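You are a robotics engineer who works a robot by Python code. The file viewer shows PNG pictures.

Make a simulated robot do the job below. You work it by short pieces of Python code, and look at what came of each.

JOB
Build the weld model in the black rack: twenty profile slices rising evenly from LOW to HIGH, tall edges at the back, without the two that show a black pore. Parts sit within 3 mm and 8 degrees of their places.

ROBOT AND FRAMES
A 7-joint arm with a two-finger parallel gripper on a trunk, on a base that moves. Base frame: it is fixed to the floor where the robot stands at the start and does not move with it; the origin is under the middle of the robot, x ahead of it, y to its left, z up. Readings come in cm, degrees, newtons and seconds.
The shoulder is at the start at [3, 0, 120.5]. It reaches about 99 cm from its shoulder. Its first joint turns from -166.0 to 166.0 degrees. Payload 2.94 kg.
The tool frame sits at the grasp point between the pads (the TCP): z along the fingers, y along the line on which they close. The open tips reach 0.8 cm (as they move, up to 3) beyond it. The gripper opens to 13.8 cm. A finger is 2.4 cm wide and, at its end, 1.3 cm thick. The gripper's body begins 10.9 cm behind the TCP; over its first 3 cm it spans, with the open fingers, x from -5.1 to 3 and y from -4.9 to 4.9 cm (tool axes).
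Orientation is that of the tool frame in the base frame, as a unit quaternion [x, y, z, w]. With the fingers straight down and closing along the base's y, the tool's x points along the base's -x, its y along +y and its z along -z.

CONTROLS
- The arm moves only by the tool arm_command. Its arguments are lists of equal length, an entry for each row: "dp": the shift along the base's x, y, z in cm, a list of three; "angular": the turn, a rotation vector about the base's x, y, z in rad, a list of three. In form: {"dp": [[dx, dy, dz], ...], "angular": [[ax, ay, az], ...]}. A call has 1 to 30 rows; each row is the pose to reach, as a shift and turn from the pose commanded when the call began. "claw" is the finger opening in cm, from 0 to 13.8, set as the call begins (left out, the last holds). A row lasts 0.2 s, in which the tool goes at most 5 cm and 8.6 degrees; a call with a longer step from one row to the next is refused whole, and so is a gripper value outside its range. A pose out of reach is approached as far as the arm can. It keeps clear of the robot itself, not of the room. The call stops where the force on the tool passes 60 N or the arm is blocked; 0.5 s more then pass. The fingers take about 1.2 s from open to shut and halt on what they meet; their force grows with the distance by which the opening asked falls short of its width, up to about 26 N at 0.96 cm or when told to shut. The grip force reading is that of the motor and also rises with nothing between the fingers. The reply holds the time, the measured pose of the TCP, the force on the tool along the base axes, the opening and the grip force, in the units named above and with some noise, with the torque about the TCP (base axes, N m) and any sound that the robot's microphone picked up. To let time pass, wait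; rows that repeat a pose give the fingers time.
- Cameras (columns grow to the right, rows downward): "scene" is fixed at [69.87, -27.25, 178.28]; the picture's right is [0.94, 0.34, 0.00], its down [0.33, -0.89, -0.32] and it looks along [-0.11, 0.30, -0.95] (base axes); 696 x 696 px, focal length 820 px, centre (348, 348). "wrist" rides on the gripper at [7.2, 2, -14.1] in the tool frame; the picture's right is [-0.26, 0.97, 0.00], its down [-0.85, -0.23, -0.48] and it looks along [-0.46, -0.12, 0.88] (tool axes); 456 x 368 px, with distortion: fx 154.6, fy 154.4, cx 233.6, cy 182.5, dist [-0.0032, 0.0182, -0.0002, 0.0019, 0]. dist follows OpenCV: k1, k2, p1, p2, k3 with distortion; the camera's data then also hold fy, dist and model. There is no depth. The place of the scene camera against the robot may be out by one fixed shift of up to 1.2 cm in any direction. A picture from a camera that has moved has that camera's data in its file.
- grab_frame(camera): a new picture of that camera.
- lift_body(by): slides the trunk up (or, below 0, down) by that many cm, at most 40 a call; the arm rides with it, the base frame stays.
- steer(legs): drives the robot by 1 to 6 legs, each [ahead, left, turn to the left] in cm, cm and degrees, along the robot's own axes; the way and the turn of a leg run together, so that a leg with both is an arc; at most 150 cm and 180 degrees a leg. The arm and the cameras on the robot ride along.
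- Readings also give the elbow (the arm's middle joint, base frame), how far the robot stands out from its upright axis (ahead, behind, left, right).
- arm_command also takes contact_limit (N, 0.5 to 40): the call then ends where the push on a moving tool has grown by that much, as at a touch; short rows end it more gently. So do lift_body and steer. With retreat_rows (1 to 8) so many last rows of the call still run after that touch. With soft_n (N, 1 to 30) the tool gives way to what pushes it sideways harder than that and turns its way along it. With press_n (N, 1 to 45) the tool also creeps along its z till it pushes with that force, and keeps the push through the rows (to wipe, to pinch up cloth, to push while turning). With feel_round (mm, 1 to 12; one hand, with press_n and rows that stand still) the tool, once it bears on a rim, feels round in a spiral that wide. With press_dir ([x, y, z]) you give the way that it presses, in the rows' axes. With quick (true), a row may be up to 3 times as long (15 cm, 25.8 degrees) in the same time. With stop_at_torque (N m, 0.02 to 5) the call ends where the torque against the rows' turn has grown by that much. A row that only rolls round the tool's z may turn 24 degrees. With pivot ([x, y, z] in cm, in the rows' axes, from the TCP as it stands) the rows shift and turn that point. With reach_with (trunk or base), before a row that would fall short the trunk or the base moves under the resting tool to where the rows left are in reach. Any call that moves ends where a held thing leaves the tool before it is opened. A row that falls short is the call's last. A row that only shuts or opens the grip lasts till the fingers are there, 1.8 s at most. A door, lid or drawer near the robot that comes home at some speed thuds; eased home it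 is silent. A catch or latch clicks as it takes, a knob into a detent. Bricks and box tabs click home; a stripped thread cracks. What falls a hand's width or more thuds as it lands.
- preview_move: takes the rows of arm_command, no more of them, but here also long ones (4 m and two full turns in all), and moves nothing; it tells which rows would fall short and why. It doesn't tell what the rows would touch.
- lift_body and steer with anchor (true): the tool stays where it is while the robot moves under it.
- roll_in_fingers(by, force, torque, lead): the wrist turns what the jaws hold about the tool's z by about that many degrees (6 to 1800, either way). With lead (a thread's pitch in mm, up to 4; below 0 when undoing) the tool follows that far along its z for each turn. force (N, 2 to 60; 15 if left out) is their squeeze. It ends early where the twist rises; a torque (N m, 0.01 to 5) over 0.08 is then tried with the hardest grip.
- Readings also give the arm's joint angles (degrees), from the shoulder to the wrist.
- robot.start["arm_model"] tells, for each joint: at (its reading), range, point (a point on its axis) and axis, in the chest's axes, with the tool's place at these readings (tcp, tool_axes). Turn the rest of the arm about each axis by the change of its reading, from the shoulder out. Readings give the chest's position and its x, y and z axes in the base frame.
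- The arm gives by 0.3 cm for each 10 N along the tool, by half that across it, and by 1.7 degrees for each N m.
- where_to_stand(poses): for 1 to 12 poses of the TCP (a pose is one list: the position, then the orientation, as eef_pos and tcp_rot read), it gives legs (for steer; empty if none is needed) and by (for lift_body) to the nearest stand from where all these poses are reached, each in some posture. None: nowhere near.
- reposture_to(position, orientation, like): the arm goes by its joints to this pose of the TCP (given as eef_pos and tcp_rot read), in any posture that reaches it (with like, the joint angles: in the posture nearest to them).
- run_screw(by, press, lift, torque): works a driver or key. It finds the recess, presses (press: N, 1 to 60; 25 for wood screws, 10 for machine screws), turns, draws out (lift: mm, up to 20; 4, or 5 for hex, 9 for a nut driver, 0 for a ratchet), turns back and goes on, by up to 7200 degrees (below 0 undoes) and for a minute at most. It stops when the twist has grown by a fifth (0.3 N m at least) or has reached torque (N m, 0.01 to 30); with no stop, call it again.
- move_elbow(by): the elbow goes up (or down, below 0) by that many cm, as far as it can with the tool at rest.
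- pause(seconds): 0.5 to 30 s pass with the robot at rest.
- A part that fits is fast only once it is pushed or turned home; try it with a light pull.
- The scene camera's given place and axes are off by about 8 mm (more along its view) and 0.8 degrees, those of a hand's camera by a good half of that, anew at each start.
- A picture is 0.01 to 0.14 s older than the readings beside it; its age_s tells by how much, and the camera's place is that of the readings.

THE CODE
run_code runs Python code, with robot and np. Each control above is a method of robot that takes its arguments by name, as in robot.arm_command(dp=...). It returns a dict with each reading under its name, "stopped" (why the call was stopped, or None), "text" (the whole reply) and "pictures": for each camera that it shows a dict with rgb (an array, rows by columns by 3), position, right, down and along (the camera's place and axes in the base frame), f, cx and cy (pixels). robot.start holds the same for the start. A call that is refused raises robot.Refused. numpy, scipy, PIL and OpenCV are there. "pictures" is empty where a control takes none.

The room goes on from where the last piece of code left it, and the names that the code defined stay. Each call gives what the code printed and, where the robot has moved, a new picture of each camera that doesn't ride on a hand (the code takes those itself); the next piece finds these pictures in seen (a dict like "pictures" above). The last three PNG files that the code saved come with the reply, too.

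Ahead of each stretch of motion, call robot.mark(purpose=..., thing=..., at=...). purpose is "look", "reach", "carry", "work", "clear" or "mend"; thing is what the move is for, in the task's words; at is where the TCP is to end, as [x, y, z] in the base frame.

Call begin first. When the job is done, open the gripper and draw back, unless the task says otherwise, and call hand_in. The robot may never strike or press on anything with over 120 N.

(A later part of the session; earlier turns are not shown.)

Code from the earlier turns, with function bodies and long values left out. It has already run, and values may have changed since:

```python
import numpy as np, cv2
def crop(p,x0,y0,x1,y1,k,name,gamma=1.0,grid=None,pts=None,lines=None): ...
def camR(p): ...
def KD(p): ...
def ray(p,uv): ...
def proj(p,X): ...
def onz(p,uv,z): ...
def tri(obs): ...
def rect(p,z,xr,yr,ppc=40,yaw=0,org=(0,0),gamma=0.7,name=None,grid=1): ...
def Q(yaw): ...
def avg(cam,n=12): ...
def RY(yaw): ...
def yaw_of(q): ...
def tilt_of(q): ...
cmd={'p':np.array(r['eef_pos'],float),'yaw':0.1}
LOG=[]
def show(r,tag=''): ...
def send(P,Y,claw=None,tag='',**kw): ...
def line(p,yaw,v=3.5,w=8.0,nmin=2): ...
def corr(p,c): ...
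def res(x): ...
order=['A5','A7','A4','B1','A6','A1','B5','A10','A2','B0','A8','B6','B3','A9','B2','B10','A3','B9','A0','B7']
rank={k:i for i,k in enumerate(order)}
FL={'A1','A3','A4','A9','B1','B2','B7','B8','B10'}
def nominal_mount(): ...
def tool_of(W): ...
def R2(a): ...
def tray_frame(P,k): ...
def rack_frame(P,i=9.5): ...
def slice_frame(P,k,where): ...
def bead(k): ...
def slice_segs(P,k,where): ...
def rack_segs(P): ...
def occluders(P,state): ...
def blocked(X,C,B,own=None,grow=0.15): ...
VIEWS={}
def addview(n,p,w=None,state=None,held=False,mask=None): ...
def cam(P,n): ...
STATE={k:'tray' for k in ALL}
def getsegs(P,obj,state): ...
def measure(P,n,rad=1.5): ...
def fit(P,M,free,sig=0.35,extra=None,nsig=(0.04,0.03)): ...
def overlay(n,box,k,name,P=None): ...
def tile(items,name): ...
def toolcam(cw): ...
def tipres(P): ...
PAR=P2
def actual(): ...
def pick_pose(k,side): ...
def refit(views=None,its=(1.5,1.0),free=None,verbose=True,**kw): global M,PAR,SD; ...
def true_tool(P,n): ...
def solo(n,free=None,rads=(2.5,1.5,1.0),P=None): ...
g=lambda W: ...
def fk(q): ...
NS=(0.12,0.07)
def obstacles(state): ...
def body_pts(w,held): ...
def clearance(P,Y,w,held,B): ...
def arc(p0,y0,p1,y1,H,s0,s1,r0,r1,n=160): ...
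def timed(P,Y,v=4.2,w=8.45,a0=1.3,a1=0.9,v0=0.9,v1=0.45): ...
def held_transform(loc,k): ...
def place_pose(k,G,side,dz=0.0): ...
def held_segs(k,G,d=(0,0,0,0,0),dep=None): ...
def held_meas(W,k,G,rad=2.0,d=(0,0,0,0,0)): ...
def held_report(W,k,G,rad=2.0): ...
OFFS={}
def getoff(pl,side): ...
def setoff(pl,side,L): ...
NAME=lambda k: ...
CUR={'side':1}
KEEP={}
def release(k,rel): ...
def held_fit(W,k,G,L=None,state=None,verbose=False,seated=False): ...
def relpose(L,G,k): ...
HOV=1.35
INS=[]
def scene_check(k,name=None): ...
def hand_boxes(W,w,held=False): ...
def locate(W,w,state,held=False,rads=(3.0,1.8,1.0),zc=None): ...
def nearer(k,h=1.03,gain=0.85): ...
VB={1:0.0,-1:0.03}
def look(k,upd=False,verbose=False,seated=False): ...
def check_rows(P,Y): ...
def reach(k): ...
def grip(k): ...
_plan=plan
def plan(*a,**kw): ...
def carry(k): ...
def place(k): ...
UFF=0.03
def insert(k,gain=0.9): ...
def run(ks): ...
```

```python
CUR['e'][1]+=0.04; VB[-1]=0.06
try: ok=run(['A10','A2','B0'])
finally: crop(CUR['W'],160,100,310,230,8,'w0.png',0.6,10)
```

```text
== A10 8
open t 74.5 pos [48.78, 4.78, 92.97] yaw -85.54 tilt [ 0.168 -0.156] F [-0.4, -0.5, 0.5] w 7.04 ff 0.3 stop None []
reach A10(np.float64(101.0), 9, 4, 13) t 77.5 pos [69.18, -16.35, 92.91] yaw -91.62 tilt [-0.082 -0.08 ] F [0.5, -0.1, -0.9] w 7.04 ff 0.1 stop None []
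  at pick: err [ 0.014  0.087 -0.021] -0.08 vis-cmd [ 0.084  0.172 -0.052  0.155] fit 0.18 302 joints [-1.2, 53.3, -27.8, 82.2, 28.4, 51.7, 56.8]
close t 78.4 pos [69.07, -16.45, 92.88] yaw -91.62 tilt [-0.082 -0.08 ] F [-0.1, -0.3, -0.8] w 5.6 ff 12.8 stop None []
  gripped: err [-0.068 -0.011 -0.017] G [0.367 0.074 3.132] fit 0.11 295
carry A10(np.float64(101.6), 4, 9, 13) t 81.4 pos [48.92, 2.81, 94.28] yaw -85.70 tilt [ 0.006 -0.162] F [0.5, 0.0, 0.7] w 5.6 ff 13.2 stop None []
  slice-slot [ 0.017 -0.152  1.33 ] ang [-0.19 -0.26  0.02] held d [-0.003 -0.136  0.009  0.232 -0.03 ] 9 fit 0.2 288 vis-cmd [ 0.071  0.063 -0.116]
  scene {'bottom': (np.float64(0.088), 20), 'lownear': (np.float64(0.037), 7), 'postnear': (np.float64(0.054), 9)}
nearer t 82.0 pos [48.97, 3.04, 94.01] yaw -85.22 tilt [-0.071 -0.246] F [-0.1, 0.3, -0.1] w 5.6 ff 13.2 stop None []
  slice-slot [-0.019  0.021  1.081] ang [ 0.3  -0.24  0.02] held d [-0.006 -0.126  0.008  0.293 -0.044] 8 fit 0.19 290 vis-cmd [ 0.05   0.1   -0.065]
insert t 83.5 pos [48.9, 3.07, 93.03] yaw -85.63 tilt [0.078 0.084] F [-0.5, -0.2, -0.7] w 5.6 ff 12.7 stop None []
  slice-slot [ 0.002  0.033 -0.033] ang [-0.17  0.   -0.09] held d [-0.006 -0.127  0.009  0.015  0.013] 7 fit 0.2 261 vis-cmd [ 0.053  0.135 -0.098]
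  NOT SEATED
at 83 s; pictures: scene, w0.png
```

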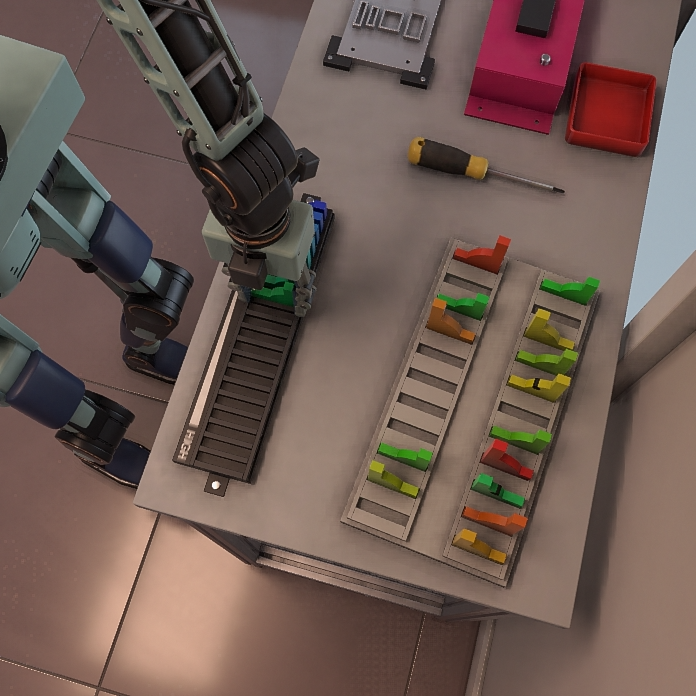

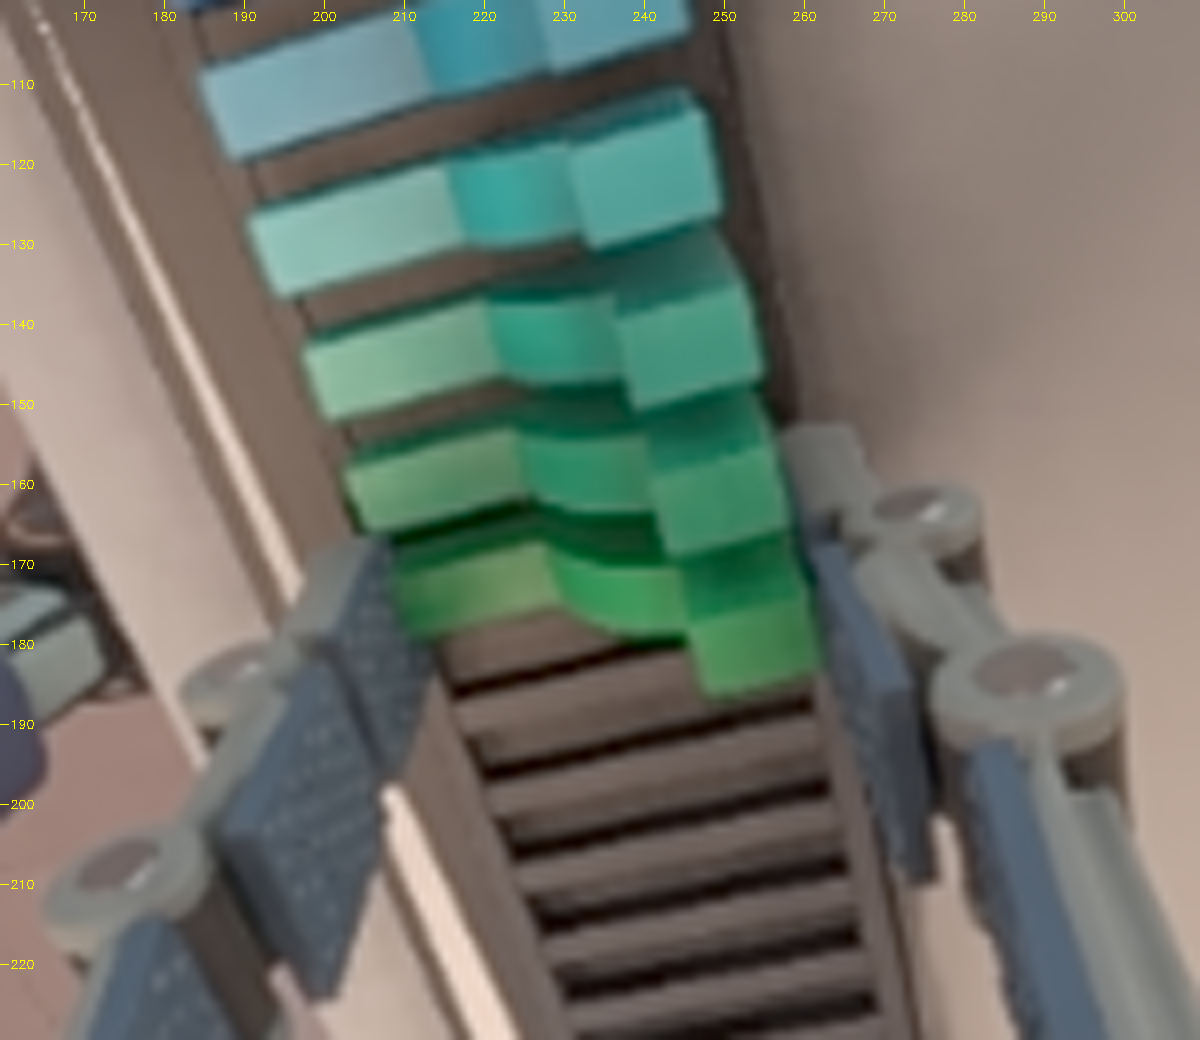

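```python
def grip(k):
    side=CUR['side']; p,y=pick_pose(k,side); L=CUR['L']; e=L['o']-p; ey=(L['yaw']-y+180)%360-180
    assert L['med']<0.25 and L['cnt']>60 and np.abs(e).max()<0.45,'check'
    tgt=cmd['p']-np.array([0.5,0.5*(abs(e[1])>0.12),0.5])*e; ty=cmd['yaw']-0.3*ey
    if abs(e[0])>0.18 or e[2]<-0.15 or abs(e[1])>0.2: send([tgt],[ty],tag='centre')
    r=send([tgt]*2,[ty]*2,claw=5.0,tag='close')
    if r['finger_force']<8: r=send([tgt],[ty],tag='close+')
    assert 5.3<r['gripper_width']<5.8 and r['finger_force']>8
    del STATE[k]
    W=avg('wrist',12); L=locate(W,5.6,STATE,held=(k,held_transform(L,k))); G=held_transform(L,k)
    R=G[1]; u=np.array([0,np.sign(R[1,0]),0.]); z=R[:,2]-u*(u@R[:,2]); z/=np.linalg.norm(z)
    G=(G[0]*[1,0,1],np.c_[u,np.cross(z,u),z]); _,dd,n=held_fit(W,k,G,L,STATE,False,True)
    if n>=4: G=(G[0]+G[1][:,1]*dd[1],G[1])
    print('  gripped: err',L['o']-p,'G',G[0],'d',dd,n,'fit',round(L['med'],2),L['cnt'])
    CUR.update(W=W,L=L,G=G,Wg=W)
def insert(k,gain=0.9):
    e,ang=CUR['e'],CUR['ang']; so,sR=rack_frame(PAR,rank[k]); d0=CUR['dd'].copy()
    assert CUR['L']['med']<0.27 and np.abs(e[:2]).max()<0.2 and abs(ang[0])<1.5 and abs(ang[1])<1.5,'check hover'
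    base=cmd['p']-(sR@np.array([gain*e[0]+(UFF if e[2]>1.15 else 0.01),gain*e[1],0])); ty=cmd['yaw']-0.5*ang[0]; h=e[2]; v0=CUR['L']['o']-cmd['p']
    zs=[h-z for z in (1.08,0.88,0.68,0.46,0.24,0.08,0.0) if z<h-0.08]
    r=send([base-[0,0,z] for z in zs],[ty]*len(zs),contact_limit=5,tag='insert'); CUR['stop']=r['stopped']
    look(k,seated=True); INS.append((k,CUR['side'],e,v0,CUR['L']['o']-cmd['p'],CUR['e'],r['ft_force'],r['stopped']))
    dd=CUR['dd']-d0
    ok=CUR['e'][2]<0.15 and np.abs(CUR['e'][:2]).max()<0.15 and abs(dd[3])<1 and abs(dd[1])<0.07 and abs(r['ft_force'][2])<6
    print('  seated' if ok else '  NOT SEATED'); return ok
try: ok=run(['A2','B0','A8'])
finally: crop(CUR['W'],160,100,310,230,8,'w0.png',0.6,10)
```

```text
== A2 9
open t 84.0 pos [48.9, 3.06, 93.03] yaw -85.63 tilt [0.078 0.084] F [-0.1, -0.1, -0.5] w 7.02 ff 0.2 stop None []
reach A2(np.float64(101.0), 4, 2, 12) t 86.9 pos [69.74, 9.27, 92.95] yaw -91.78 tilt [0. 0.] F [-0.5, 0.2, 0.3] w 6.99 ff 0.1 stop None []
  at pick: err [-0.033 -0.034 -0.055] -0.15 vis-cmd [ 0.044  0.095 -0.096  0.04 ] fit 0.19 267 joints [-26.4, 51.6, -26.4, 85.0, 27.2, 49.8, 82.8]
close t 87.6 pos [69.76, 9.28, 92.96] yaw -91.78 tilt [0. 0.] F [0.2, 0.3, 0.9] w 5.58 ff 13.5 stop None []
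  gripped: err [-0.016 -0.029 -0.047] G [0.367 0.    3.102] d [-0.001 -0.022 -0.002 -0.204  0.058] 7 fit 0.19 261
carry A2(np.float64(102.6), 2, 4, 12) t 90.4 pos [49.01, 1.21, 94.35] yaw -85.70 tilt [ 0.006 -0.162] F [0.2, -0.6, -0.3] w 5.58 ff 12.7 stop None []
  slice-slot [-0.008  0.048  1.306] ang [-0.13  0.06  0.01] held d [-0.003  0.001 -0.002 -0.084  0.019] 8 fit 0.19 300 vis-cmd [ 0.051  0.125 -0.143]
  scene {'bottom': (np.float64(0.037), 18), 'lownear': (np.float64(0.037), 15), 'postnear': (np.float64(0.012), 8)}
insert t 92.2 pos [49.15, 1.12, 93.01] yaw -85.38 tilt [ 0.084 -0.078] F [0.2, 0.6, -0.5] w 5.58 ff 12.8 stop None []
  slice-slot [-0.     0.006  0.06 ] ang [-0.06 -0.04 -0.06] held d [-0.003 -0.001  0.002 -0.053 -0.007] 7 fit 0.19 262 vis-cmd [ 0.077  0.125 -0.088]
  seated
== B0 10
open t 92.8 pos [49.16, 1.11, 93.0] yaw -85.22 tilt [-0.078 -0.084] F [0.0, 0.0, -0.2] w 7.01 ff 0.1 stop None []
reach B0(np.float64(102.0), 2, 4, 15) t 96.3 pos [80.95, 15.35, 93.09] yaw -91.46 tilt [ 0.08  -0.082] F [-0.5, 0.3, 1.2] w 7.02 ff 0.0 stop None []
  at pick: err [0.001 0.02  0.05 ] 0.25 vis-cmd [ 0.061  0.132 -0.019  0.365] fit 0.11 123 joints [-21.5, 72.6, -27.1, 39.8, 27.0, 71.6, 95.2]
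close t 96.8 pos [80.96, 15.38, 93.1] yaw -91.94 tilt [ 0.08  -0.082] F [-0.6, -0.5, 0.0] w 5.59 ff 13.2 stop None []
  gripped: err [0.008 0.051 0.052] G [0.326 0.    3.201] d [-0.001  0.017  0.003  0.007 -0.022] 7 fit 0.12 105
carry B0(np.float64(102.7), 9, 4, 15) t 100.2 pos [49.25, -0.4, 94.47] yaw -85.54 tilt [-0.078 -0.084] F [-0.3, -0.4, 0.2] w 5.59 ff 13.0 stop None []
  slice-slot [-0.022 -0.006  1.402] ang [-0.   -0.19  0.04] held d [-0.005 -0.002  0.004 -0.003 -0.008] 8 fit 0.2 274 vis-cmd [ 0.042  0.089 -0.075]
  scene {'bottom': (np.float64(0.043), 20), 'lownear': (np.float64(-0.0), 4), 'postnear': (np.float64(0.023), 5)}
insert t 101.9 pos [49.15, -0.35, 93.13] yaw -85.54 tilt [-0.078 -0.084] F [-0.1, 0.4, -0.4] w 5.59 ff 12.9 stop None []
  slice-slot [-0.024  0.055  0.056] ang [-0.03  0.01  0.03] held d [-0.004  0.001  0.002 -0.241  0.038] 7 fit 0.21 269 vis-cmd [ 0.044  0.143 -0.017]
  seated
== A8 11
open t 102.5 pos [49.15, -0.35, 93.11] yaw -85.54 tilt [-0.078 -0.084] F [-0.3, -0.2, -0.4] w 6.97 ff 0.1 stop None []
reach A8(np.float64(101.0), 4, 2, 12) t 105.4 pos [69.2, -10.1, 92.98] yaw -91.78 tilt [0.082 0.08 ] F [0.8, 0.6, -0.4] w 7.05 ff 0.1 stop None []
  at pick: err [-0.045  0.016 -0.026] -0.23 vis-cmd [ 0.016  0.138 -0.07   0.012] fit 0.11 273 joints [-8.6, 51.6, -28.7, 86.2, 29.5, 49.7, 61.7]
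close t 105.9 pos [69.22, -10.1, 92.98] yaw -91.78 tilt [ 0.162 -0.003] F [0.4, -1.9, -1.1] w 5.61 ff 13.1 stop None []
  gripped: err [-0.025  0.029 -0.008] G [0.317 0.    3.142] d [ 0.    -0.009  0.001  0.057  0.003] 7 fit 0.12 264
carry A8(np.float64(100.6), 4, 2, 11) t 108.6 pos [49.3, -2.0, 94.38] yaw -85.38 tilt [-0.155 -0.168] F [0.3, 0.6, -0.3] w 5.61 ff 13.1 stop None []
  slice-slot [-0.03   0.054  1.397] ang [ 0.08 -0.14  0.06] held d [-0.002 -0.012  0.     0.132 -0.026] 8 fit 0.19 250 vis-cmd [ 0.021  0.159 -0.052]
  scene {'bottom': (np.float64(0.049), 19), 'lownear': (np.float64(-0.239), 4), 'postnear': (np.float64(0.011), 5)}
insert t 110.3 pos [49.34, -2.17, 93.13] yaw -85.38 tilt [-0.155 -0.168] F [0.1, -0.3, 0.2] w 5.61 ff 12.5 stop None []
  slice-slot [-0.031  0.005 -0.013] ang [0.1  0.19 0.09] held d [-0.002 -0.013  0.003 -0.164  0.023] 7 fit 0.2 263 vis-cmd [ 0.023  0.167 -0.067]
  seated
at 110 s; pictures: scene, w0.png
```

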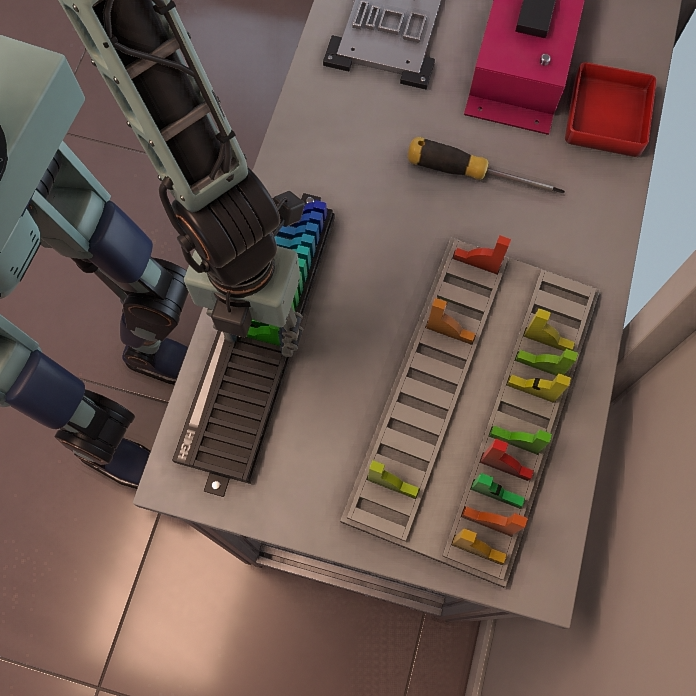

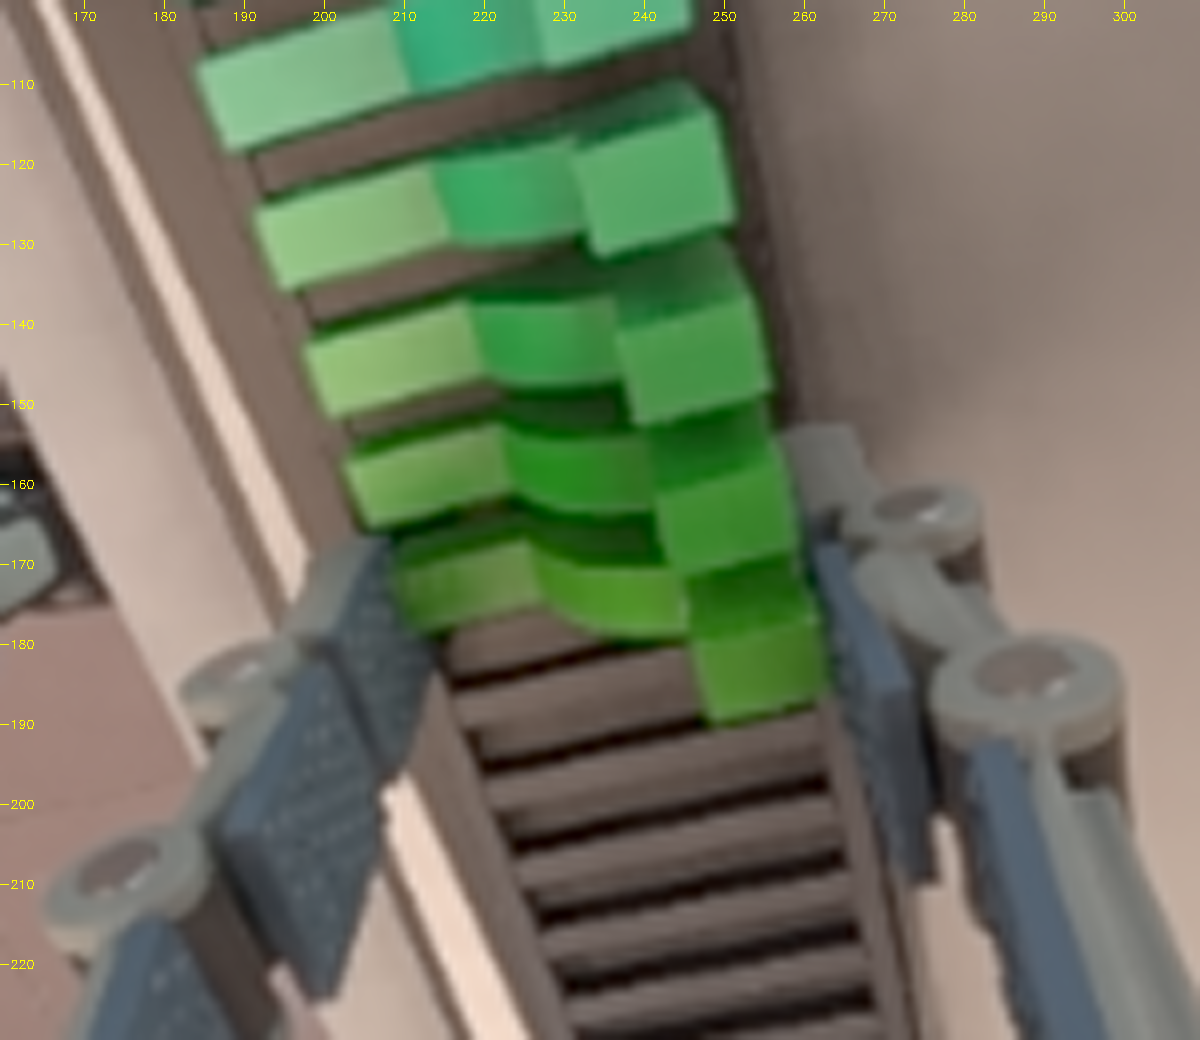

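```python
c=toolcam(PAR['cw'])
for n,uv,x in (('mid pad top, far',(200,224.5),-1.2),('mid pad top, near',(188,203),1.2),('link pad low near',(179,214.5),1.2),('link pad low far',(192,229),-1.2),('R mid pad top far',(273.5,210),-1.2),('R link near',(279,192.5),1.2)):
    d=ray(c,[uv])[0]; print(n,c['position']+d*(x-c['position'][0])/d[0])
CUR['e'][1]-=0.02; VB[-1]=0.04; UFF=0.015
_locate=locate
def locate(W,w,state,held=False,rads=(3.0,1.8,1.0),zc='cmd'):
    if isinstance(zc,str): zc=cmd['p'][2]
    return _locate(W,w,state,held,rads,None if zc is None else zc-0.03)
try: ok=run(['B6','B3','A9'])
finally: crop(CUR['W'],160,110,310,250,8,'w0.png',0.6,10)
```

```text
mid pad top, far [-1.2   -3.17  -4.231]
mid pad top, near [ 1.2   -3.222 -4.329]
link pad low near [ 1.2   -3.547 -5.581]
link pad low far [-1.2   -3.806 -4.588]
R mid pad top far [-1.2    3.055 -4.252]
R link near [ 1.2    3.469 -5.503]
== B6 12
open t 110.8 pos [49.33, -2.17, 93.13] yaw -85.38 tilt [-0.155 -0.168] F [0.4, 0.1, 1.1] w 7.04 ff 0.5 stop None []
reach B6(np.float64(102.0), 4, 2, 14) t 114.0 pos [80.3, -3.93, 92.87] yaw -91.46 tilt [-0.078  0.244] F [-0.5, 0.7, -0.5] w 7.04 ff 0.0 stop None []
  at pick: err [ 0.003 -0.032 -0.092] 0.11 vis-cmd [ 0.042  0.098 -0.149  0.235] fit 0.11 242 joints [-7.8, 67.8, -27.8, 50.9, 28.3, 66.6, 76.1]
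close t 115.0 pos [80.45, -3.83, 93.11] yaw -91.46 tilt [0.002 0.162] F [0.7, -0.4, 0.3] w 5.61 ff 13.1 stop None []
  gripped: err [-0.006 -0.025  0.029] G [0.368 0.    3.18 ] d [ 0.    -0.001 -0.003  0.096 -0.006] 7 fit 0.1 221
carry B6(np.float64(101.6), 4, 2, 14) t 118.3 pos [49.42, -3.84, 94.37] yaw -85.70 tilt [ 0.084 -0.078] F [-0.5, -0.4, 0.2] w 5.61 ff 12.7 stop None []
  slice-slot [-0.07  -0.029  1.28 ] ang [-0.19  0.08 -0.09] held d [-0.006 -0.009  0.001  0.218 -0.036] 7 fit 0.17 243 vis-cmd [-0.036  0.112 -0.145]
  scene {'bottom': (np.float64(0.072), 20), 'lownear': (np.float64(0.071), 5), 'postnear': (np.float64(0.085), 20)}
insert t 119.9 pos [49.56, -3.86, 93.06] yaw -85.22 tilt [ 0.084 -0.078] F [1.1, 0.0, -0.1] w 5.61 ff 13.2 stop None []
  slice-slot [0.029 0.008 0.034] ang [ 0.38  0.48 -0.12] held d [-0.004  0.007  0.003 -0.206  0.023] 7 fit 0.11 246 vis-cmd [ 0.014  0.116 -0.112]
  seated
== B3 13
open t 120.6 pos [49.56, -3.87, 93.07] yaw -85.22 tilt [ 0.084 -0.078] F [0.2, 0.4, -0.1] w 7.04 ff 0.8 stop None []
reach B3(np.float64(102.0), 4, 2, 15) t 124.0 pos [80.79, 5.78, 93.03] yaw -91.46 tilt [0.164 0.16 ] F [0.0, -0.3, -0.2] w 7.04 ff 0.0 stop None []
  at pick: err [0.079 0.073 0.02 ] 0.22 vis-cmd [ 0.119  0.186 -0.083  0.4  ] fit 0.1 182 joints [-15.9, 68.7, -28.1, 49.0, 28.5, 67.5, 84.7]
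close t 124.4 pos [80.78, 5.76, 93.03] yaw -91.94 tilt [0.003 0.162] F [0.7, 0.0, 0.2] w 5.61 ff 13.1 stop None []
  gripped: err [ 0.071  0.062 -0.003] G [ 0.283 -0.     3.147] d [ 0.     0.    -0.004 -0.127  0.031] 7 fit 0.11 166
carry B3(np.float64(102.6), 4, 2, 15) t 127.8 pos [49.68, -5.57, 94.38] yaw -85.22 tilt [ 0.091 -0.239] F [0.7, -0.6, -0.1] w 5.61 ff 12.9 stop None []
  slice-slot [ 0.045 -0.062  1.379] ang [ 0.32  0.22 -0.16] held d [-0.004  0.003  0.002 -0.001 -0.014] 8 fit 0.18 243 vis-cmd [ 0.043  0.07  -0.082]
  scene {'bottom': (np.float64(0.077), 21), 'lownear': (np.float64(0.018), 4), 'postnear': (np.float64(-0.089), 17)}
insert t 129.4 pos [49.68, -5.47, 93.04] yaw -85.70 tilt [ 0.168 -0.156] F [0.0, -0.9, -0.3] w 5.61 ff 13.1 stop None []
  slice-slot [ 0.018  0.019 -0.016] ang [-0.14  0.36 -0.1 ] held d [-0.005  0.017  0.001 -0.106  0.001] 7 fit 0.18 247 vis-cmd [ 0.073  0.087 -0.097]
  seated
== A9 14
open t 130.1 pos [49.68, -5.48, 93.04] yaw -85.70 tilt [ 0.168 -0.156] F [-0.5, -0.1, -0.7] w 7.04 ff 0.1 stop None []
reach A9(np.float64(100.0), 9, 4, 11) t 132.6 pos [69.16, -12.51, 92.88] yaw -91.94 tilt [0. 0.] F [0.4, 1.1, -0.2] w 7.04 ff 0.1 stop None []
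  at pick: err [-0.055 -0.007 -0.06 ] -0.17 vis-cmd [ 0.024  0.143 -0.153  0.123] fit 0.12 218 joints [-6.5, 52.7, -29.8, 84.8, 30.7, 50.8, 58.7]
close t 133.6 pos [69.16, -12.5, 92.91] yaw -91.94 tilt [ 0.08  -0.082] F [0.4, 0.8, 0.6] w 5.6 ff 12.7 stop None []
  gripped: err [-0.063  0.001 -0.034] G [-0.336  0.     3.116] d [-0.    -0.013 -0.005 -0.124  0.014] 7 fit 0.13 203
carry A9(np.float64(101.6), 4, 2, 27) t 139.4 pos [49.71, -7.15, 94.44] yaw 94.37 tilt [0.078 0.084] F [0.1, -0.2, -0.4] w 5.6 ff 12.2 stop None []
  slice-slot [ 0.023 -0.068  1.25 ] ang [ 0.05 -0.58 -0.01] held d [-0.004  0.012 -0.01   0.448  0.059] 12 fit 0.2 184 vis-cmd [ 0.078 -0.106 -0.149]
  scene {'bottom': (np.float64(0.047), 28), 'lownear': (np.float64(-0.231), 6), 'postnear': (np.float64(-0.219), 13)}
insert t 141.1 pos [49.84, -7.01, 93.06] yaw 94.30 tilt [-0.006  0.162] F [-0.3, -0.1, -0.8] w 5.6 ff 12.8 stop None []
  slice-slot [0.011 0.043 0.065] ang [-0.07 -0.06 -0.06] held d [-0.004  0.042 -0.003 -0.019 -0.005] 7 fit 0.18 179 vis-cmd [ 0.095 -0.075 -0.09 ]
  seated
at 141 s; pictures: scene, w0.png
```

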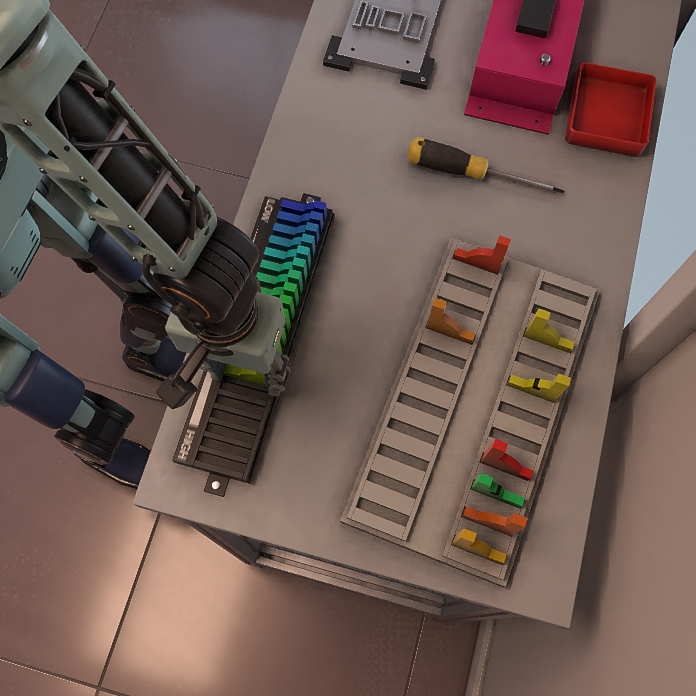

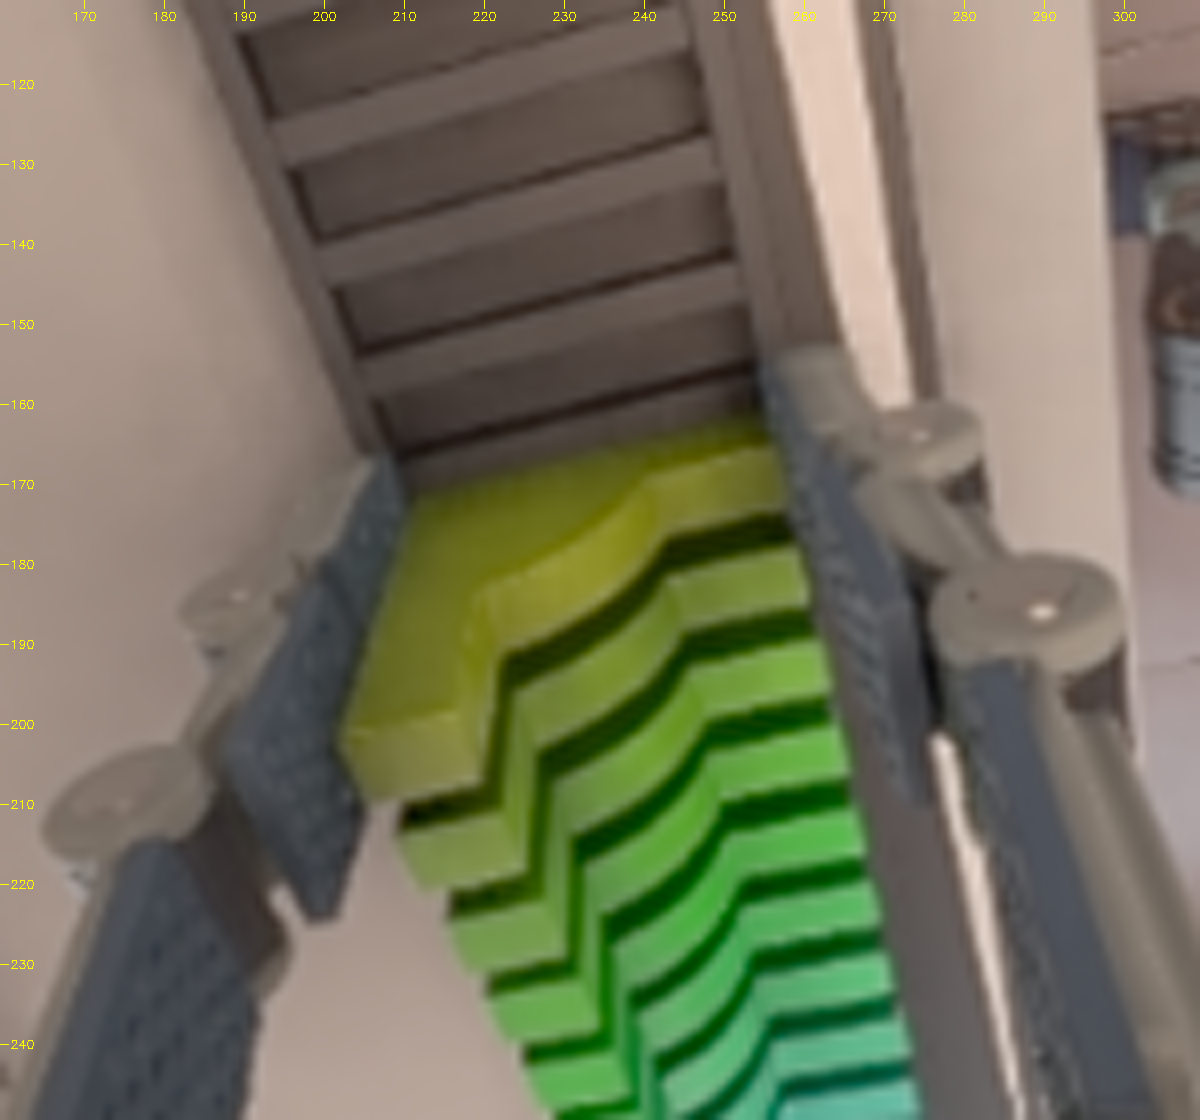

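```python
try: ok=run(['B2','B10','A3'])
finally: crop(CUR['W'],160,110,310,250,8,'w0.png',0.6,10)
```

```text
== B2 15
open t 141.6 pos [49.83, -7.0, 93.05] yaw 94.62 tilt [0.078 0.084] F [-0.1, 1.2, -0.2] w 7.04 ff 0.5 stop None []
reach B2(np.float64(101.0), 9, 9, 14) t 144.9 pos [80.82, 9.77, 92.97] yaw 88.54 tilt [-0.24   0.246] F [-0.5, -0.1, -0.4] w 7.04 ff 0.0 stop None []
  at pick: err [0.056 0.05  0.036] 0.03 vis-cmd [ 0.115 -0.003 -0.026  0.155] fit 0.1 75 joints [-5.9, 68.0, 5.9, 45.4, -5.7, 67.1, -78.1]
close t 145.9 pos [80.82, 9.78, 92.98] yaw 88.54 tilt [-0.24   0.246] F [0.0, 0.1, -0.4] w 5.59 ff 12.5 stop None []
  gripped: err [0.063 0.052 0.028] G [0.419 0.    3.178] d [ 0.01   0.01   0.001 -0.156  0.02 ] 7 fit 0.1 62
carry B2(np.float64(103.6), 4, 2, 27) t 151.8 pos [49.88, -9.0, 94.4] yaw -85.38 tilt [-0.149 -0.33 ] F [-0.3, -0.8, -0.6] w 5.59 ff 12.8 stop None []
  slice-slot [-0.027  0.047  1.366] ang [0.16 0.13 0.14] held d [ 0.001 -0.002  0.002  0.022  0.007] 8 fit 0.11 195 vis-cmd [-0.002  0.157 -0.081]
  scene {'bottom': (np.float64(0.052), 26), 'lownear': (np.float64(-0.217), 3), 'postnear': (np.float64(0.216), 0)}
insert t 153.4 pos [49.95, -8.96, 93.12] yaw -85.87 tilt [ 0.168 -0.156] F [-0.2, 0.3, 0.3] w 5.59 ff 12.6 stop None []
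  slice-slot [ 0.015 -0.003  0.012] ang [-0.32  0.04 -0.17] held d [ 0.002  0.002  0.004 -0.017 -0.005] 6 fit 0.16 198 vis-cmd [ 0.006  0.137 -0.071]
  seated
== B10 16
open t 154.1 pos [49.95, -8.96, 93.11] yaw -85.87 tilt [ 0.168 -0.156] F [0.1, -0.3, -0.4] w 7.04 ff 0.2 stop None []
reach B10(np.float64(102.0), 4, 2, 14) t 157.4 pos [80.07, -15.92, 93.0] yaw -91.46 tilt [ 0.08  -0.082] F [0.2, -0.1, -0.6] w 7.04 ff 0.0 stop None []
  at pick: err [0.009 0.059 0.02 ] 0.05 vis-cmd [ 0.061  0.206 -0.103  0.253] fit 0.11 148 joints [3.5, 71.2, -28.4, 43.4, 28.4, 70.2, 67.8]
close t 158.4 pos [80.07, -15.92, 93.0] yaw -91.46 tilt [ 0.08  -0.082] F [-0.2, -0.6, 0.1] w 5.62 ff 13.0 stop None []
  gripped: err [0.004 0.046 0.007] G [-0.405  0.     3.158] d [ 0.008  0.02   0.01   0.1   -0.044] 6 fit 0.17 138
carry B10(np.float64(104.6), 4, 4, 28) t 164.4 pos [49.92, -10.49, 94.26] yaw 94.30 tilt [-0.414  0.228] F [-0.4, 0.4, 0.1] w 5.62 ff 13.0 stop None []
  slice-slot [0.018 0.087 1.297] ang [-0.13  0.02  0.2 ] held d [ 0.004 -0.009  0.001  0.207  0.01 ] 13 fit 0.2 156 vis-cmd [ 0.081  0.04  -0.157]
  scene {'bottom': (np.float64(0.011), 23), 'lownear': (np.float64(-0.051), 9), 'postnear': (np.float64(-0.005), 1)}
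insert t 166.2 pos [50.0, -10.56, 93.24] yaw 94.78 tilt [-0.169  0.155] F [0.5, 1.0, 0.0] w 5.62 ff 13.0 stop None []
  slice-slot [ 0.013 -0.007  0.048] ang [ 0.31 -0.09  0.13] held d [ 0.004 -0.014  0.001  0.294 -0.031] 6 fit 0.19 145 vis-cmd [ 0.107  0.029 -0.109]
  seated
== A3 17
open t 166.8 pos [50.01, -10.57, 93.22] yaw 94.78 tilt [-0.169  0.155] F [-0.4, 0.0, -0.1] w 7.03 ff 0.2 stop None []
reach A3(np.float64(101.0), 4, 9, 12) t 169.6 pos [69.7, 6.87, 92.94] yaw 88.54 tilt [ 0.08  -0.082] F [0.4, 0.2, 0.0] w 7.03 ff 0.0 stop None []
  at pick: err [-0.041  0.024 -0.07 ] 0.1 vis-cmd [ 0.045 -0.004 -0.114  0.246] fit 0.21 125 joints [-4.9, 48.1, 3.1, 86.0, -3.4, 46.0, -79.1]
close t 170.6 pos [69.72, 6.88, 92.98] yaw 88.54 tilt [ 0.16  -0.164] F [0.4, -0.1, 0.6] w 5.59 ff 13.1 stop None []
  gripped: err [-0.04   0.027 -0.025] G [ 0.413 -0.     3.126] d [-0.002  0.043  0.001 -0.195  0.001] 8 fit 0.18 104
carry A3(np.float64(104.6), 4, 2, 27) t 176.4 pos [50.11, -12.46, 94.24] yaw -85.70 tilt [-0.234 -0.252] F [-0.6, 0.8, -0.8] w 5.59 ff 12.6 stop None []
  slice-slot [ 0.049 -0.054  1.255] ang [-0.17  0.01  0.26] held d [-0.006 -0.027  0.005  0.14  -0.025] 7 fit 0.18 161 vis-cmd [ 0.083  0.107 -0.189]
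  scene {'bottom': (np.float64(0.057), 19), 'lownear': (np.float64(-0.067), 3), 'postnear': (np.float64(0.026), 2)}
insert t 178.1 pos [50.13, -12.35, 93.03] yaw -85.70 tilt [-0.156 -0.168] F [1.1, -0.5, 0.1] w 5.59 ff 12.8 stop None []
  slice-slot [-0.03   0.046  0.082] ang [-0.14  0.03  0.24] held d [-0.008 -0.012  0.004  0.085 -0.02 ] 6 fit 0.2 163 vis-cmd [ 0.061  0.14  -0.105]
  seated
at 178 s; pictures: scene, w0.png
```

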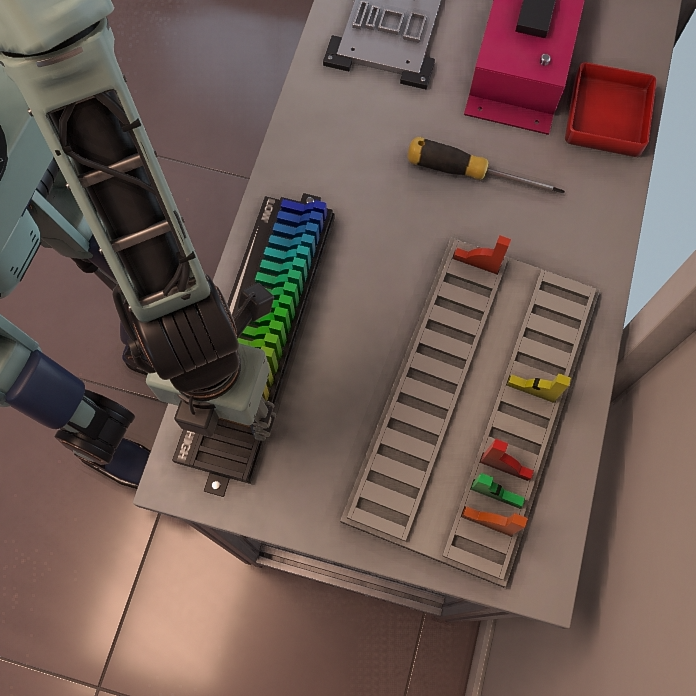

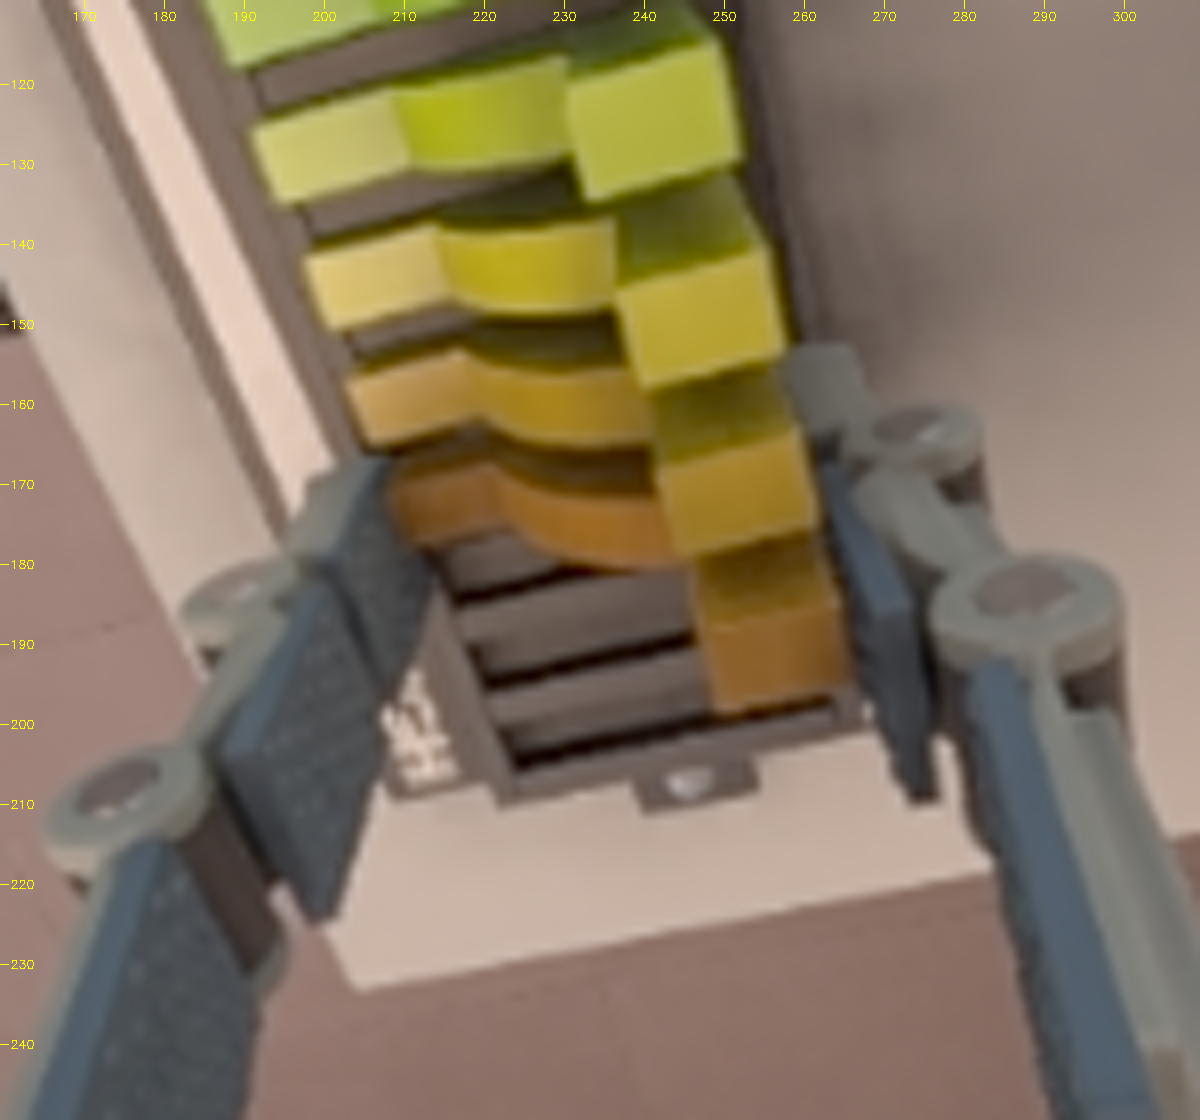

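```python
def scene_adjust(k):
    s=scene_check(k); sh,g=s['bottom']; print('  scene',s)
    if g>=10 and abs(sh)<0.2: CUR['e'][1]+=0.5*(sh-0.05)
def place(k):
    carry(k); scene_adjust(k)
    if np.abs(CUR['e'][:2]).max()>0.12: nearer(k); scene_adjust(k)
    return insert(k)
try: ok=run(['B9','A0'])
finally: crop(CUR['W'],160,110,310,250,8,'w0.png',0.6,10)
```

```text
== B9 18
open t 178.6 pos [50.13, -12.35, 93.03] yaw -85.70 tilt [0.324 0.012] F [-0.2, 0.3, -0.1] w 7.0 ff 0.0 stop None []
reach B9(np.float64(104.0), 4, 2, 15) t 182.0 pos [80.12, -13.47, 92.88] yaw -91.78 tilt [-0.162  0.003] F [0.0, -0.9, 0.2] w 7.0 ff 0.2 stop None []
  at pick: err [ 0.019 -0.018 -0.003] -0.3 vis-cmd [ 0.075  0.158 -0.116 -0.069] fit 0.11 122 joints [0.7, 70.5, -29.6, 45.6, 29.8, 69.5, 69.1]
close t 182.5 pos [80.12, -13.47, 92.9] yaw -91.94 tilt [0. 0.] F [-0.1, -0.2, 0.6] w 5.6 ff 14.0 stop None []
  gripped: err [ 0.015 -0.017  0.027] G [ 0.362 -0.     3.177] d [-0.004 -0.008 -0.002  0.082 -0.001] 8 fit 0.11 105
carry B9(np.float64(103.6), 4, 2, 14) t 185.8 pos [50.29, -13.92, 94.46] yaw -85.54 tilt [0.078 0.084] F [0.0, 0.2, -0.1] w 5.6 ff 12.9 stop None []
  slice-slot [-0.038  0.046  1.395] ang [-0.04 -0.29  0.02] held d [-0.006 -0.005 -0.     0.108 -0.008] 8 fit 0.3 159 vis-cmd [ 0.012  0.154 -0.094]
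  scene {'bottom': (np.float64(-0.118), 28), 'lownear': (np.float64(0.204), 3), 'postnear': (np.float64(-0.082), 2)}
Traceback (most recent call last):
  File "code36", line 9, in <module>
    try: ok=run(['B9','A0'])
            ~~~^^^^^^^^^^^^^
  File "code31", line 18, in run
    if not place(k): return False
           ~~~~~^^^
  File "code36", line 8, in place
    return insert(k)
  File "code33", line 19, in insert
    assert CUR['L']['med']<0.27 and np.abs(e[:2]).max()<0.2 and abs(ang[0])<1.5 and abs(ang[1])<1.5,'check hover'
           ^^^^^^^^^^^^^^^^^^^^^^^^^^^^^^^^^^^^^^^^^^^^^^^^^^^^^^^^^^^^^^^^^^^^^^^^^^^^^^^^^^^^^^^^
AssertionError: check hover
at 186 s; pictures: scene, w0.png
```

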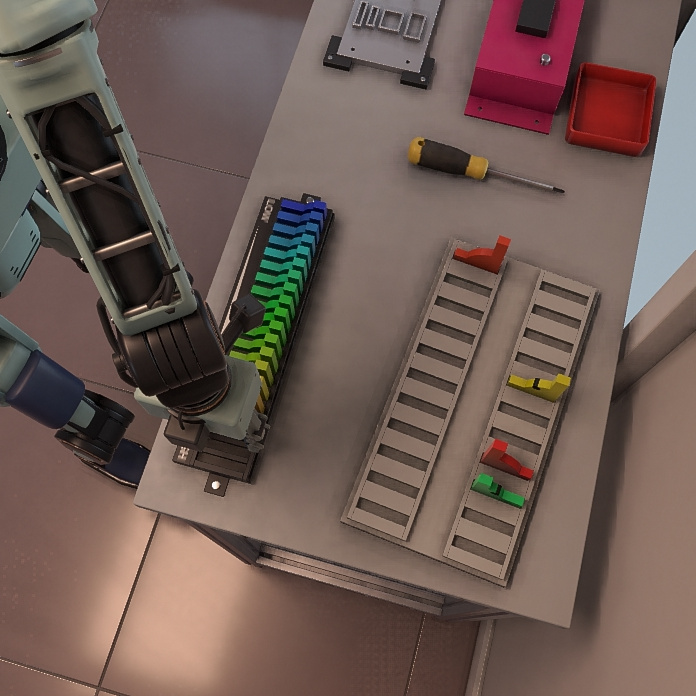

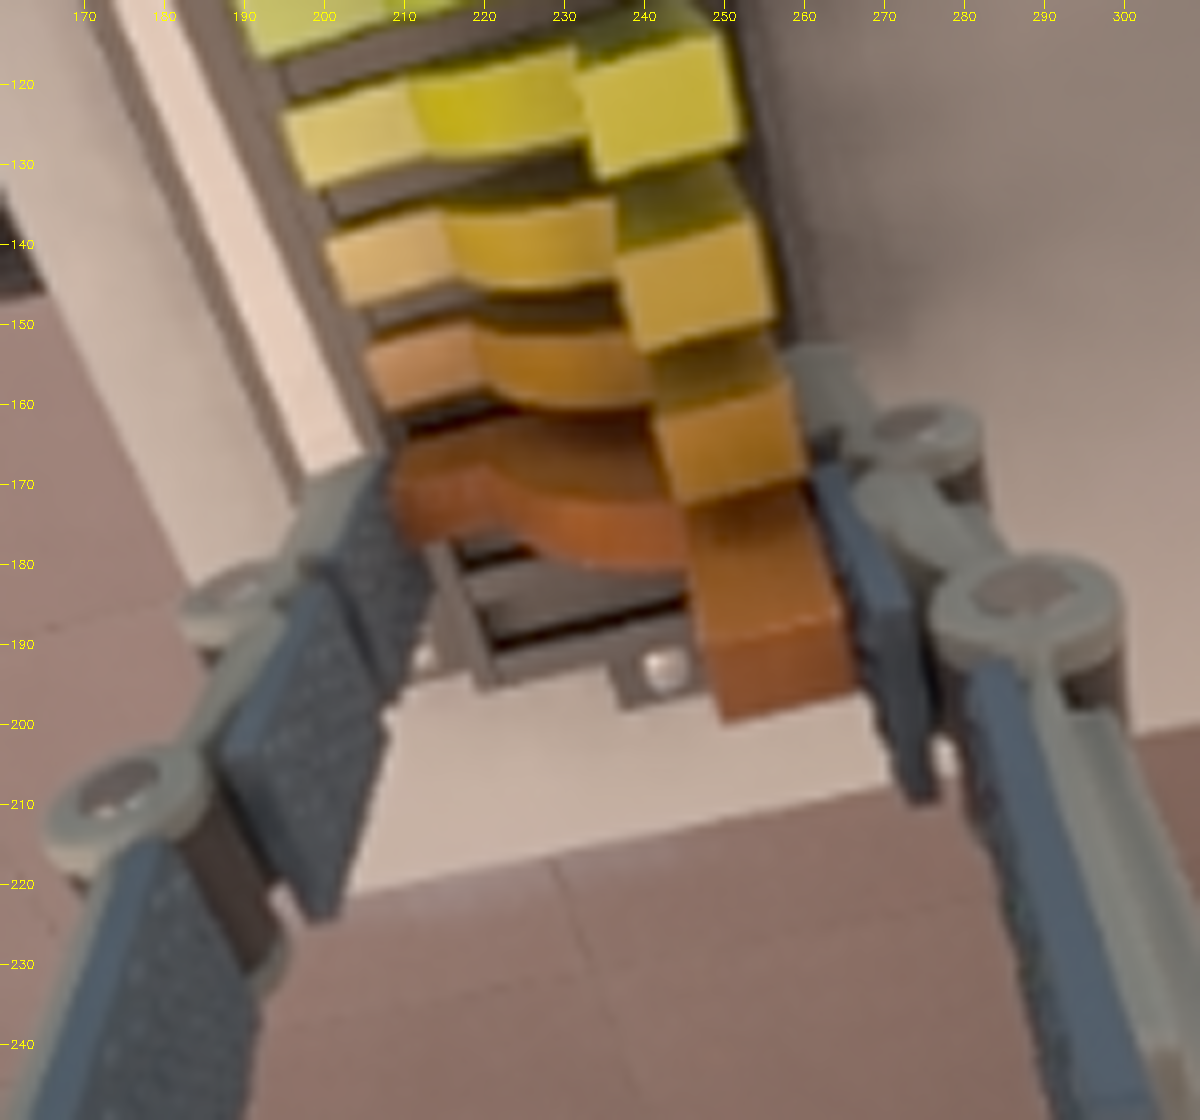

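```python
def add_hover_views(ks):
    ns=[]
    for k in ks:
        n='Wh'+k
        if n not in VIEWS:
            Wk,Sk,Gk=KEEP['hover'+k]; addview(n,Wk,5.6,Sk,held=(k,Gk)); P,_,_=solo(n); PAR['n'+n]=P['n'+n]
        ns.append(n)
    return ns
def refine_placed(ns):
    global PAR
    free=['r'+k for k in order if 'r'+k in PAR]+['n'+n for n in ns]
    for rad in (1.5,1.0):
        m={n:measure(PAR,n,rad) for n in ns}; PAR,sd,det=fit(PAR,m,free,nsig=NS)
    print({n:(len(e),round(float(np.median(abs(e))),2)) for n,(e,l) in det.items()})
    print({k:PAR['r'+k].round(2).tolist() for k in order if 'r'+k in PAR})
print({k:PAR['r'+k].round(2).tolist() for k in order if 'r'+k in PAR})
ns=add_hover_views(['B0','A8','B6','B3','A9','B2','B10','A3','B9']); refine_placed(ns)
for k in ['B6','B3','A9','B2','B10','A3','B9']:
    o,R=true_tool(PAR,'Wh'+k); l=[x for x in LOG if x[0].startswith('carry '+k+'(')][0]; print(k,'vis-cmd',o-l[1])
look('B9'); overlay('WhB9',(120,0,330,220),6,'w1.png')
```

```text
{'A5': [0.05, -0.06], 'A7': [0.06, 0.0], 'A4': [0.03, 0.02], 'B1': [0.05, 0.02], 'A6': [-0.03, 0.02], 'A1': [-0.0, -0.03], 'B5': [-0.02, -0.01], 'A10': [0.0, -0.03], 'A2': [-0.0, -0.05], 'B0': [-0.02, -0.0], 'A8': [-0.03, -0.05], 'B6': [0.03, -0.03], 'B3': [0.02, -0.02], 'A9': [0.01, 0.04], 'B2': [0.01, -0.04], 'B10': [0.01, -0.01], 'A3': [-0.03, 0.01]}
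{'WhB0': (277, 0.11), 'WhA8': (251, 0.11), 'WhB6': (246, 0.11), 'WhB3': (245, 0.1), 'WhA9': (189, 0.19), 'WhB2': (196, 0.1), 'WhB10': (158, 0.19), 'WhA3': (169, 0.11), 'WhB9': (161, 0.1)}
{'A5': [0.0, 0.0], 'A7': [0.03, -0.05], 'A4': [0.05, -0.05], 'B1': [0.04, -0.04], 'A6': [-0.02, -0.02], 'A1': [0.04, -0.02], 'B5': [-0.01, -0.02], 'A10': [0.02, -0.04], 'A2': [0.01, -0.06], 'B0': [-0.01, -0.01], 'A8': [-0.0, -0.04], 'B6': [-0.01, -0.02], 'B3': [0.03, 0.0], 'A9': [-0.03, -0.0], 'B2': [0.0, -0.03], 'B10': [-0.03, -0.04], 'A3': [-0.05, 0.04]}
B6 vis-cmd [-0.021  0.107 -0.145]
B3 vis-cmd [ 0.057  0.065 -0.094]
A9 vis-cmd [ 0.087 -0.102 -0.182]
B2 vis-cmd [-0.004  0.162 -0.105]
B10 vis-cmd [ 0.081  0.052 -0.196]
A3 vis-cmd [ 0.052  0.126 -0.24 ]
B9 vis-cmd [-0.021  0.148 -0.144]
  slice-slot [-0.075  0.05   1.359] ang [-0.19 -0.35 -0.01] held d [-0.005 -0.005 -0.     0.108 -0.008] 8 fit 0.1 160 vis-cmd [-0.028  0.151 -0.13 ]
at 186 s; pictures: w1.png
```

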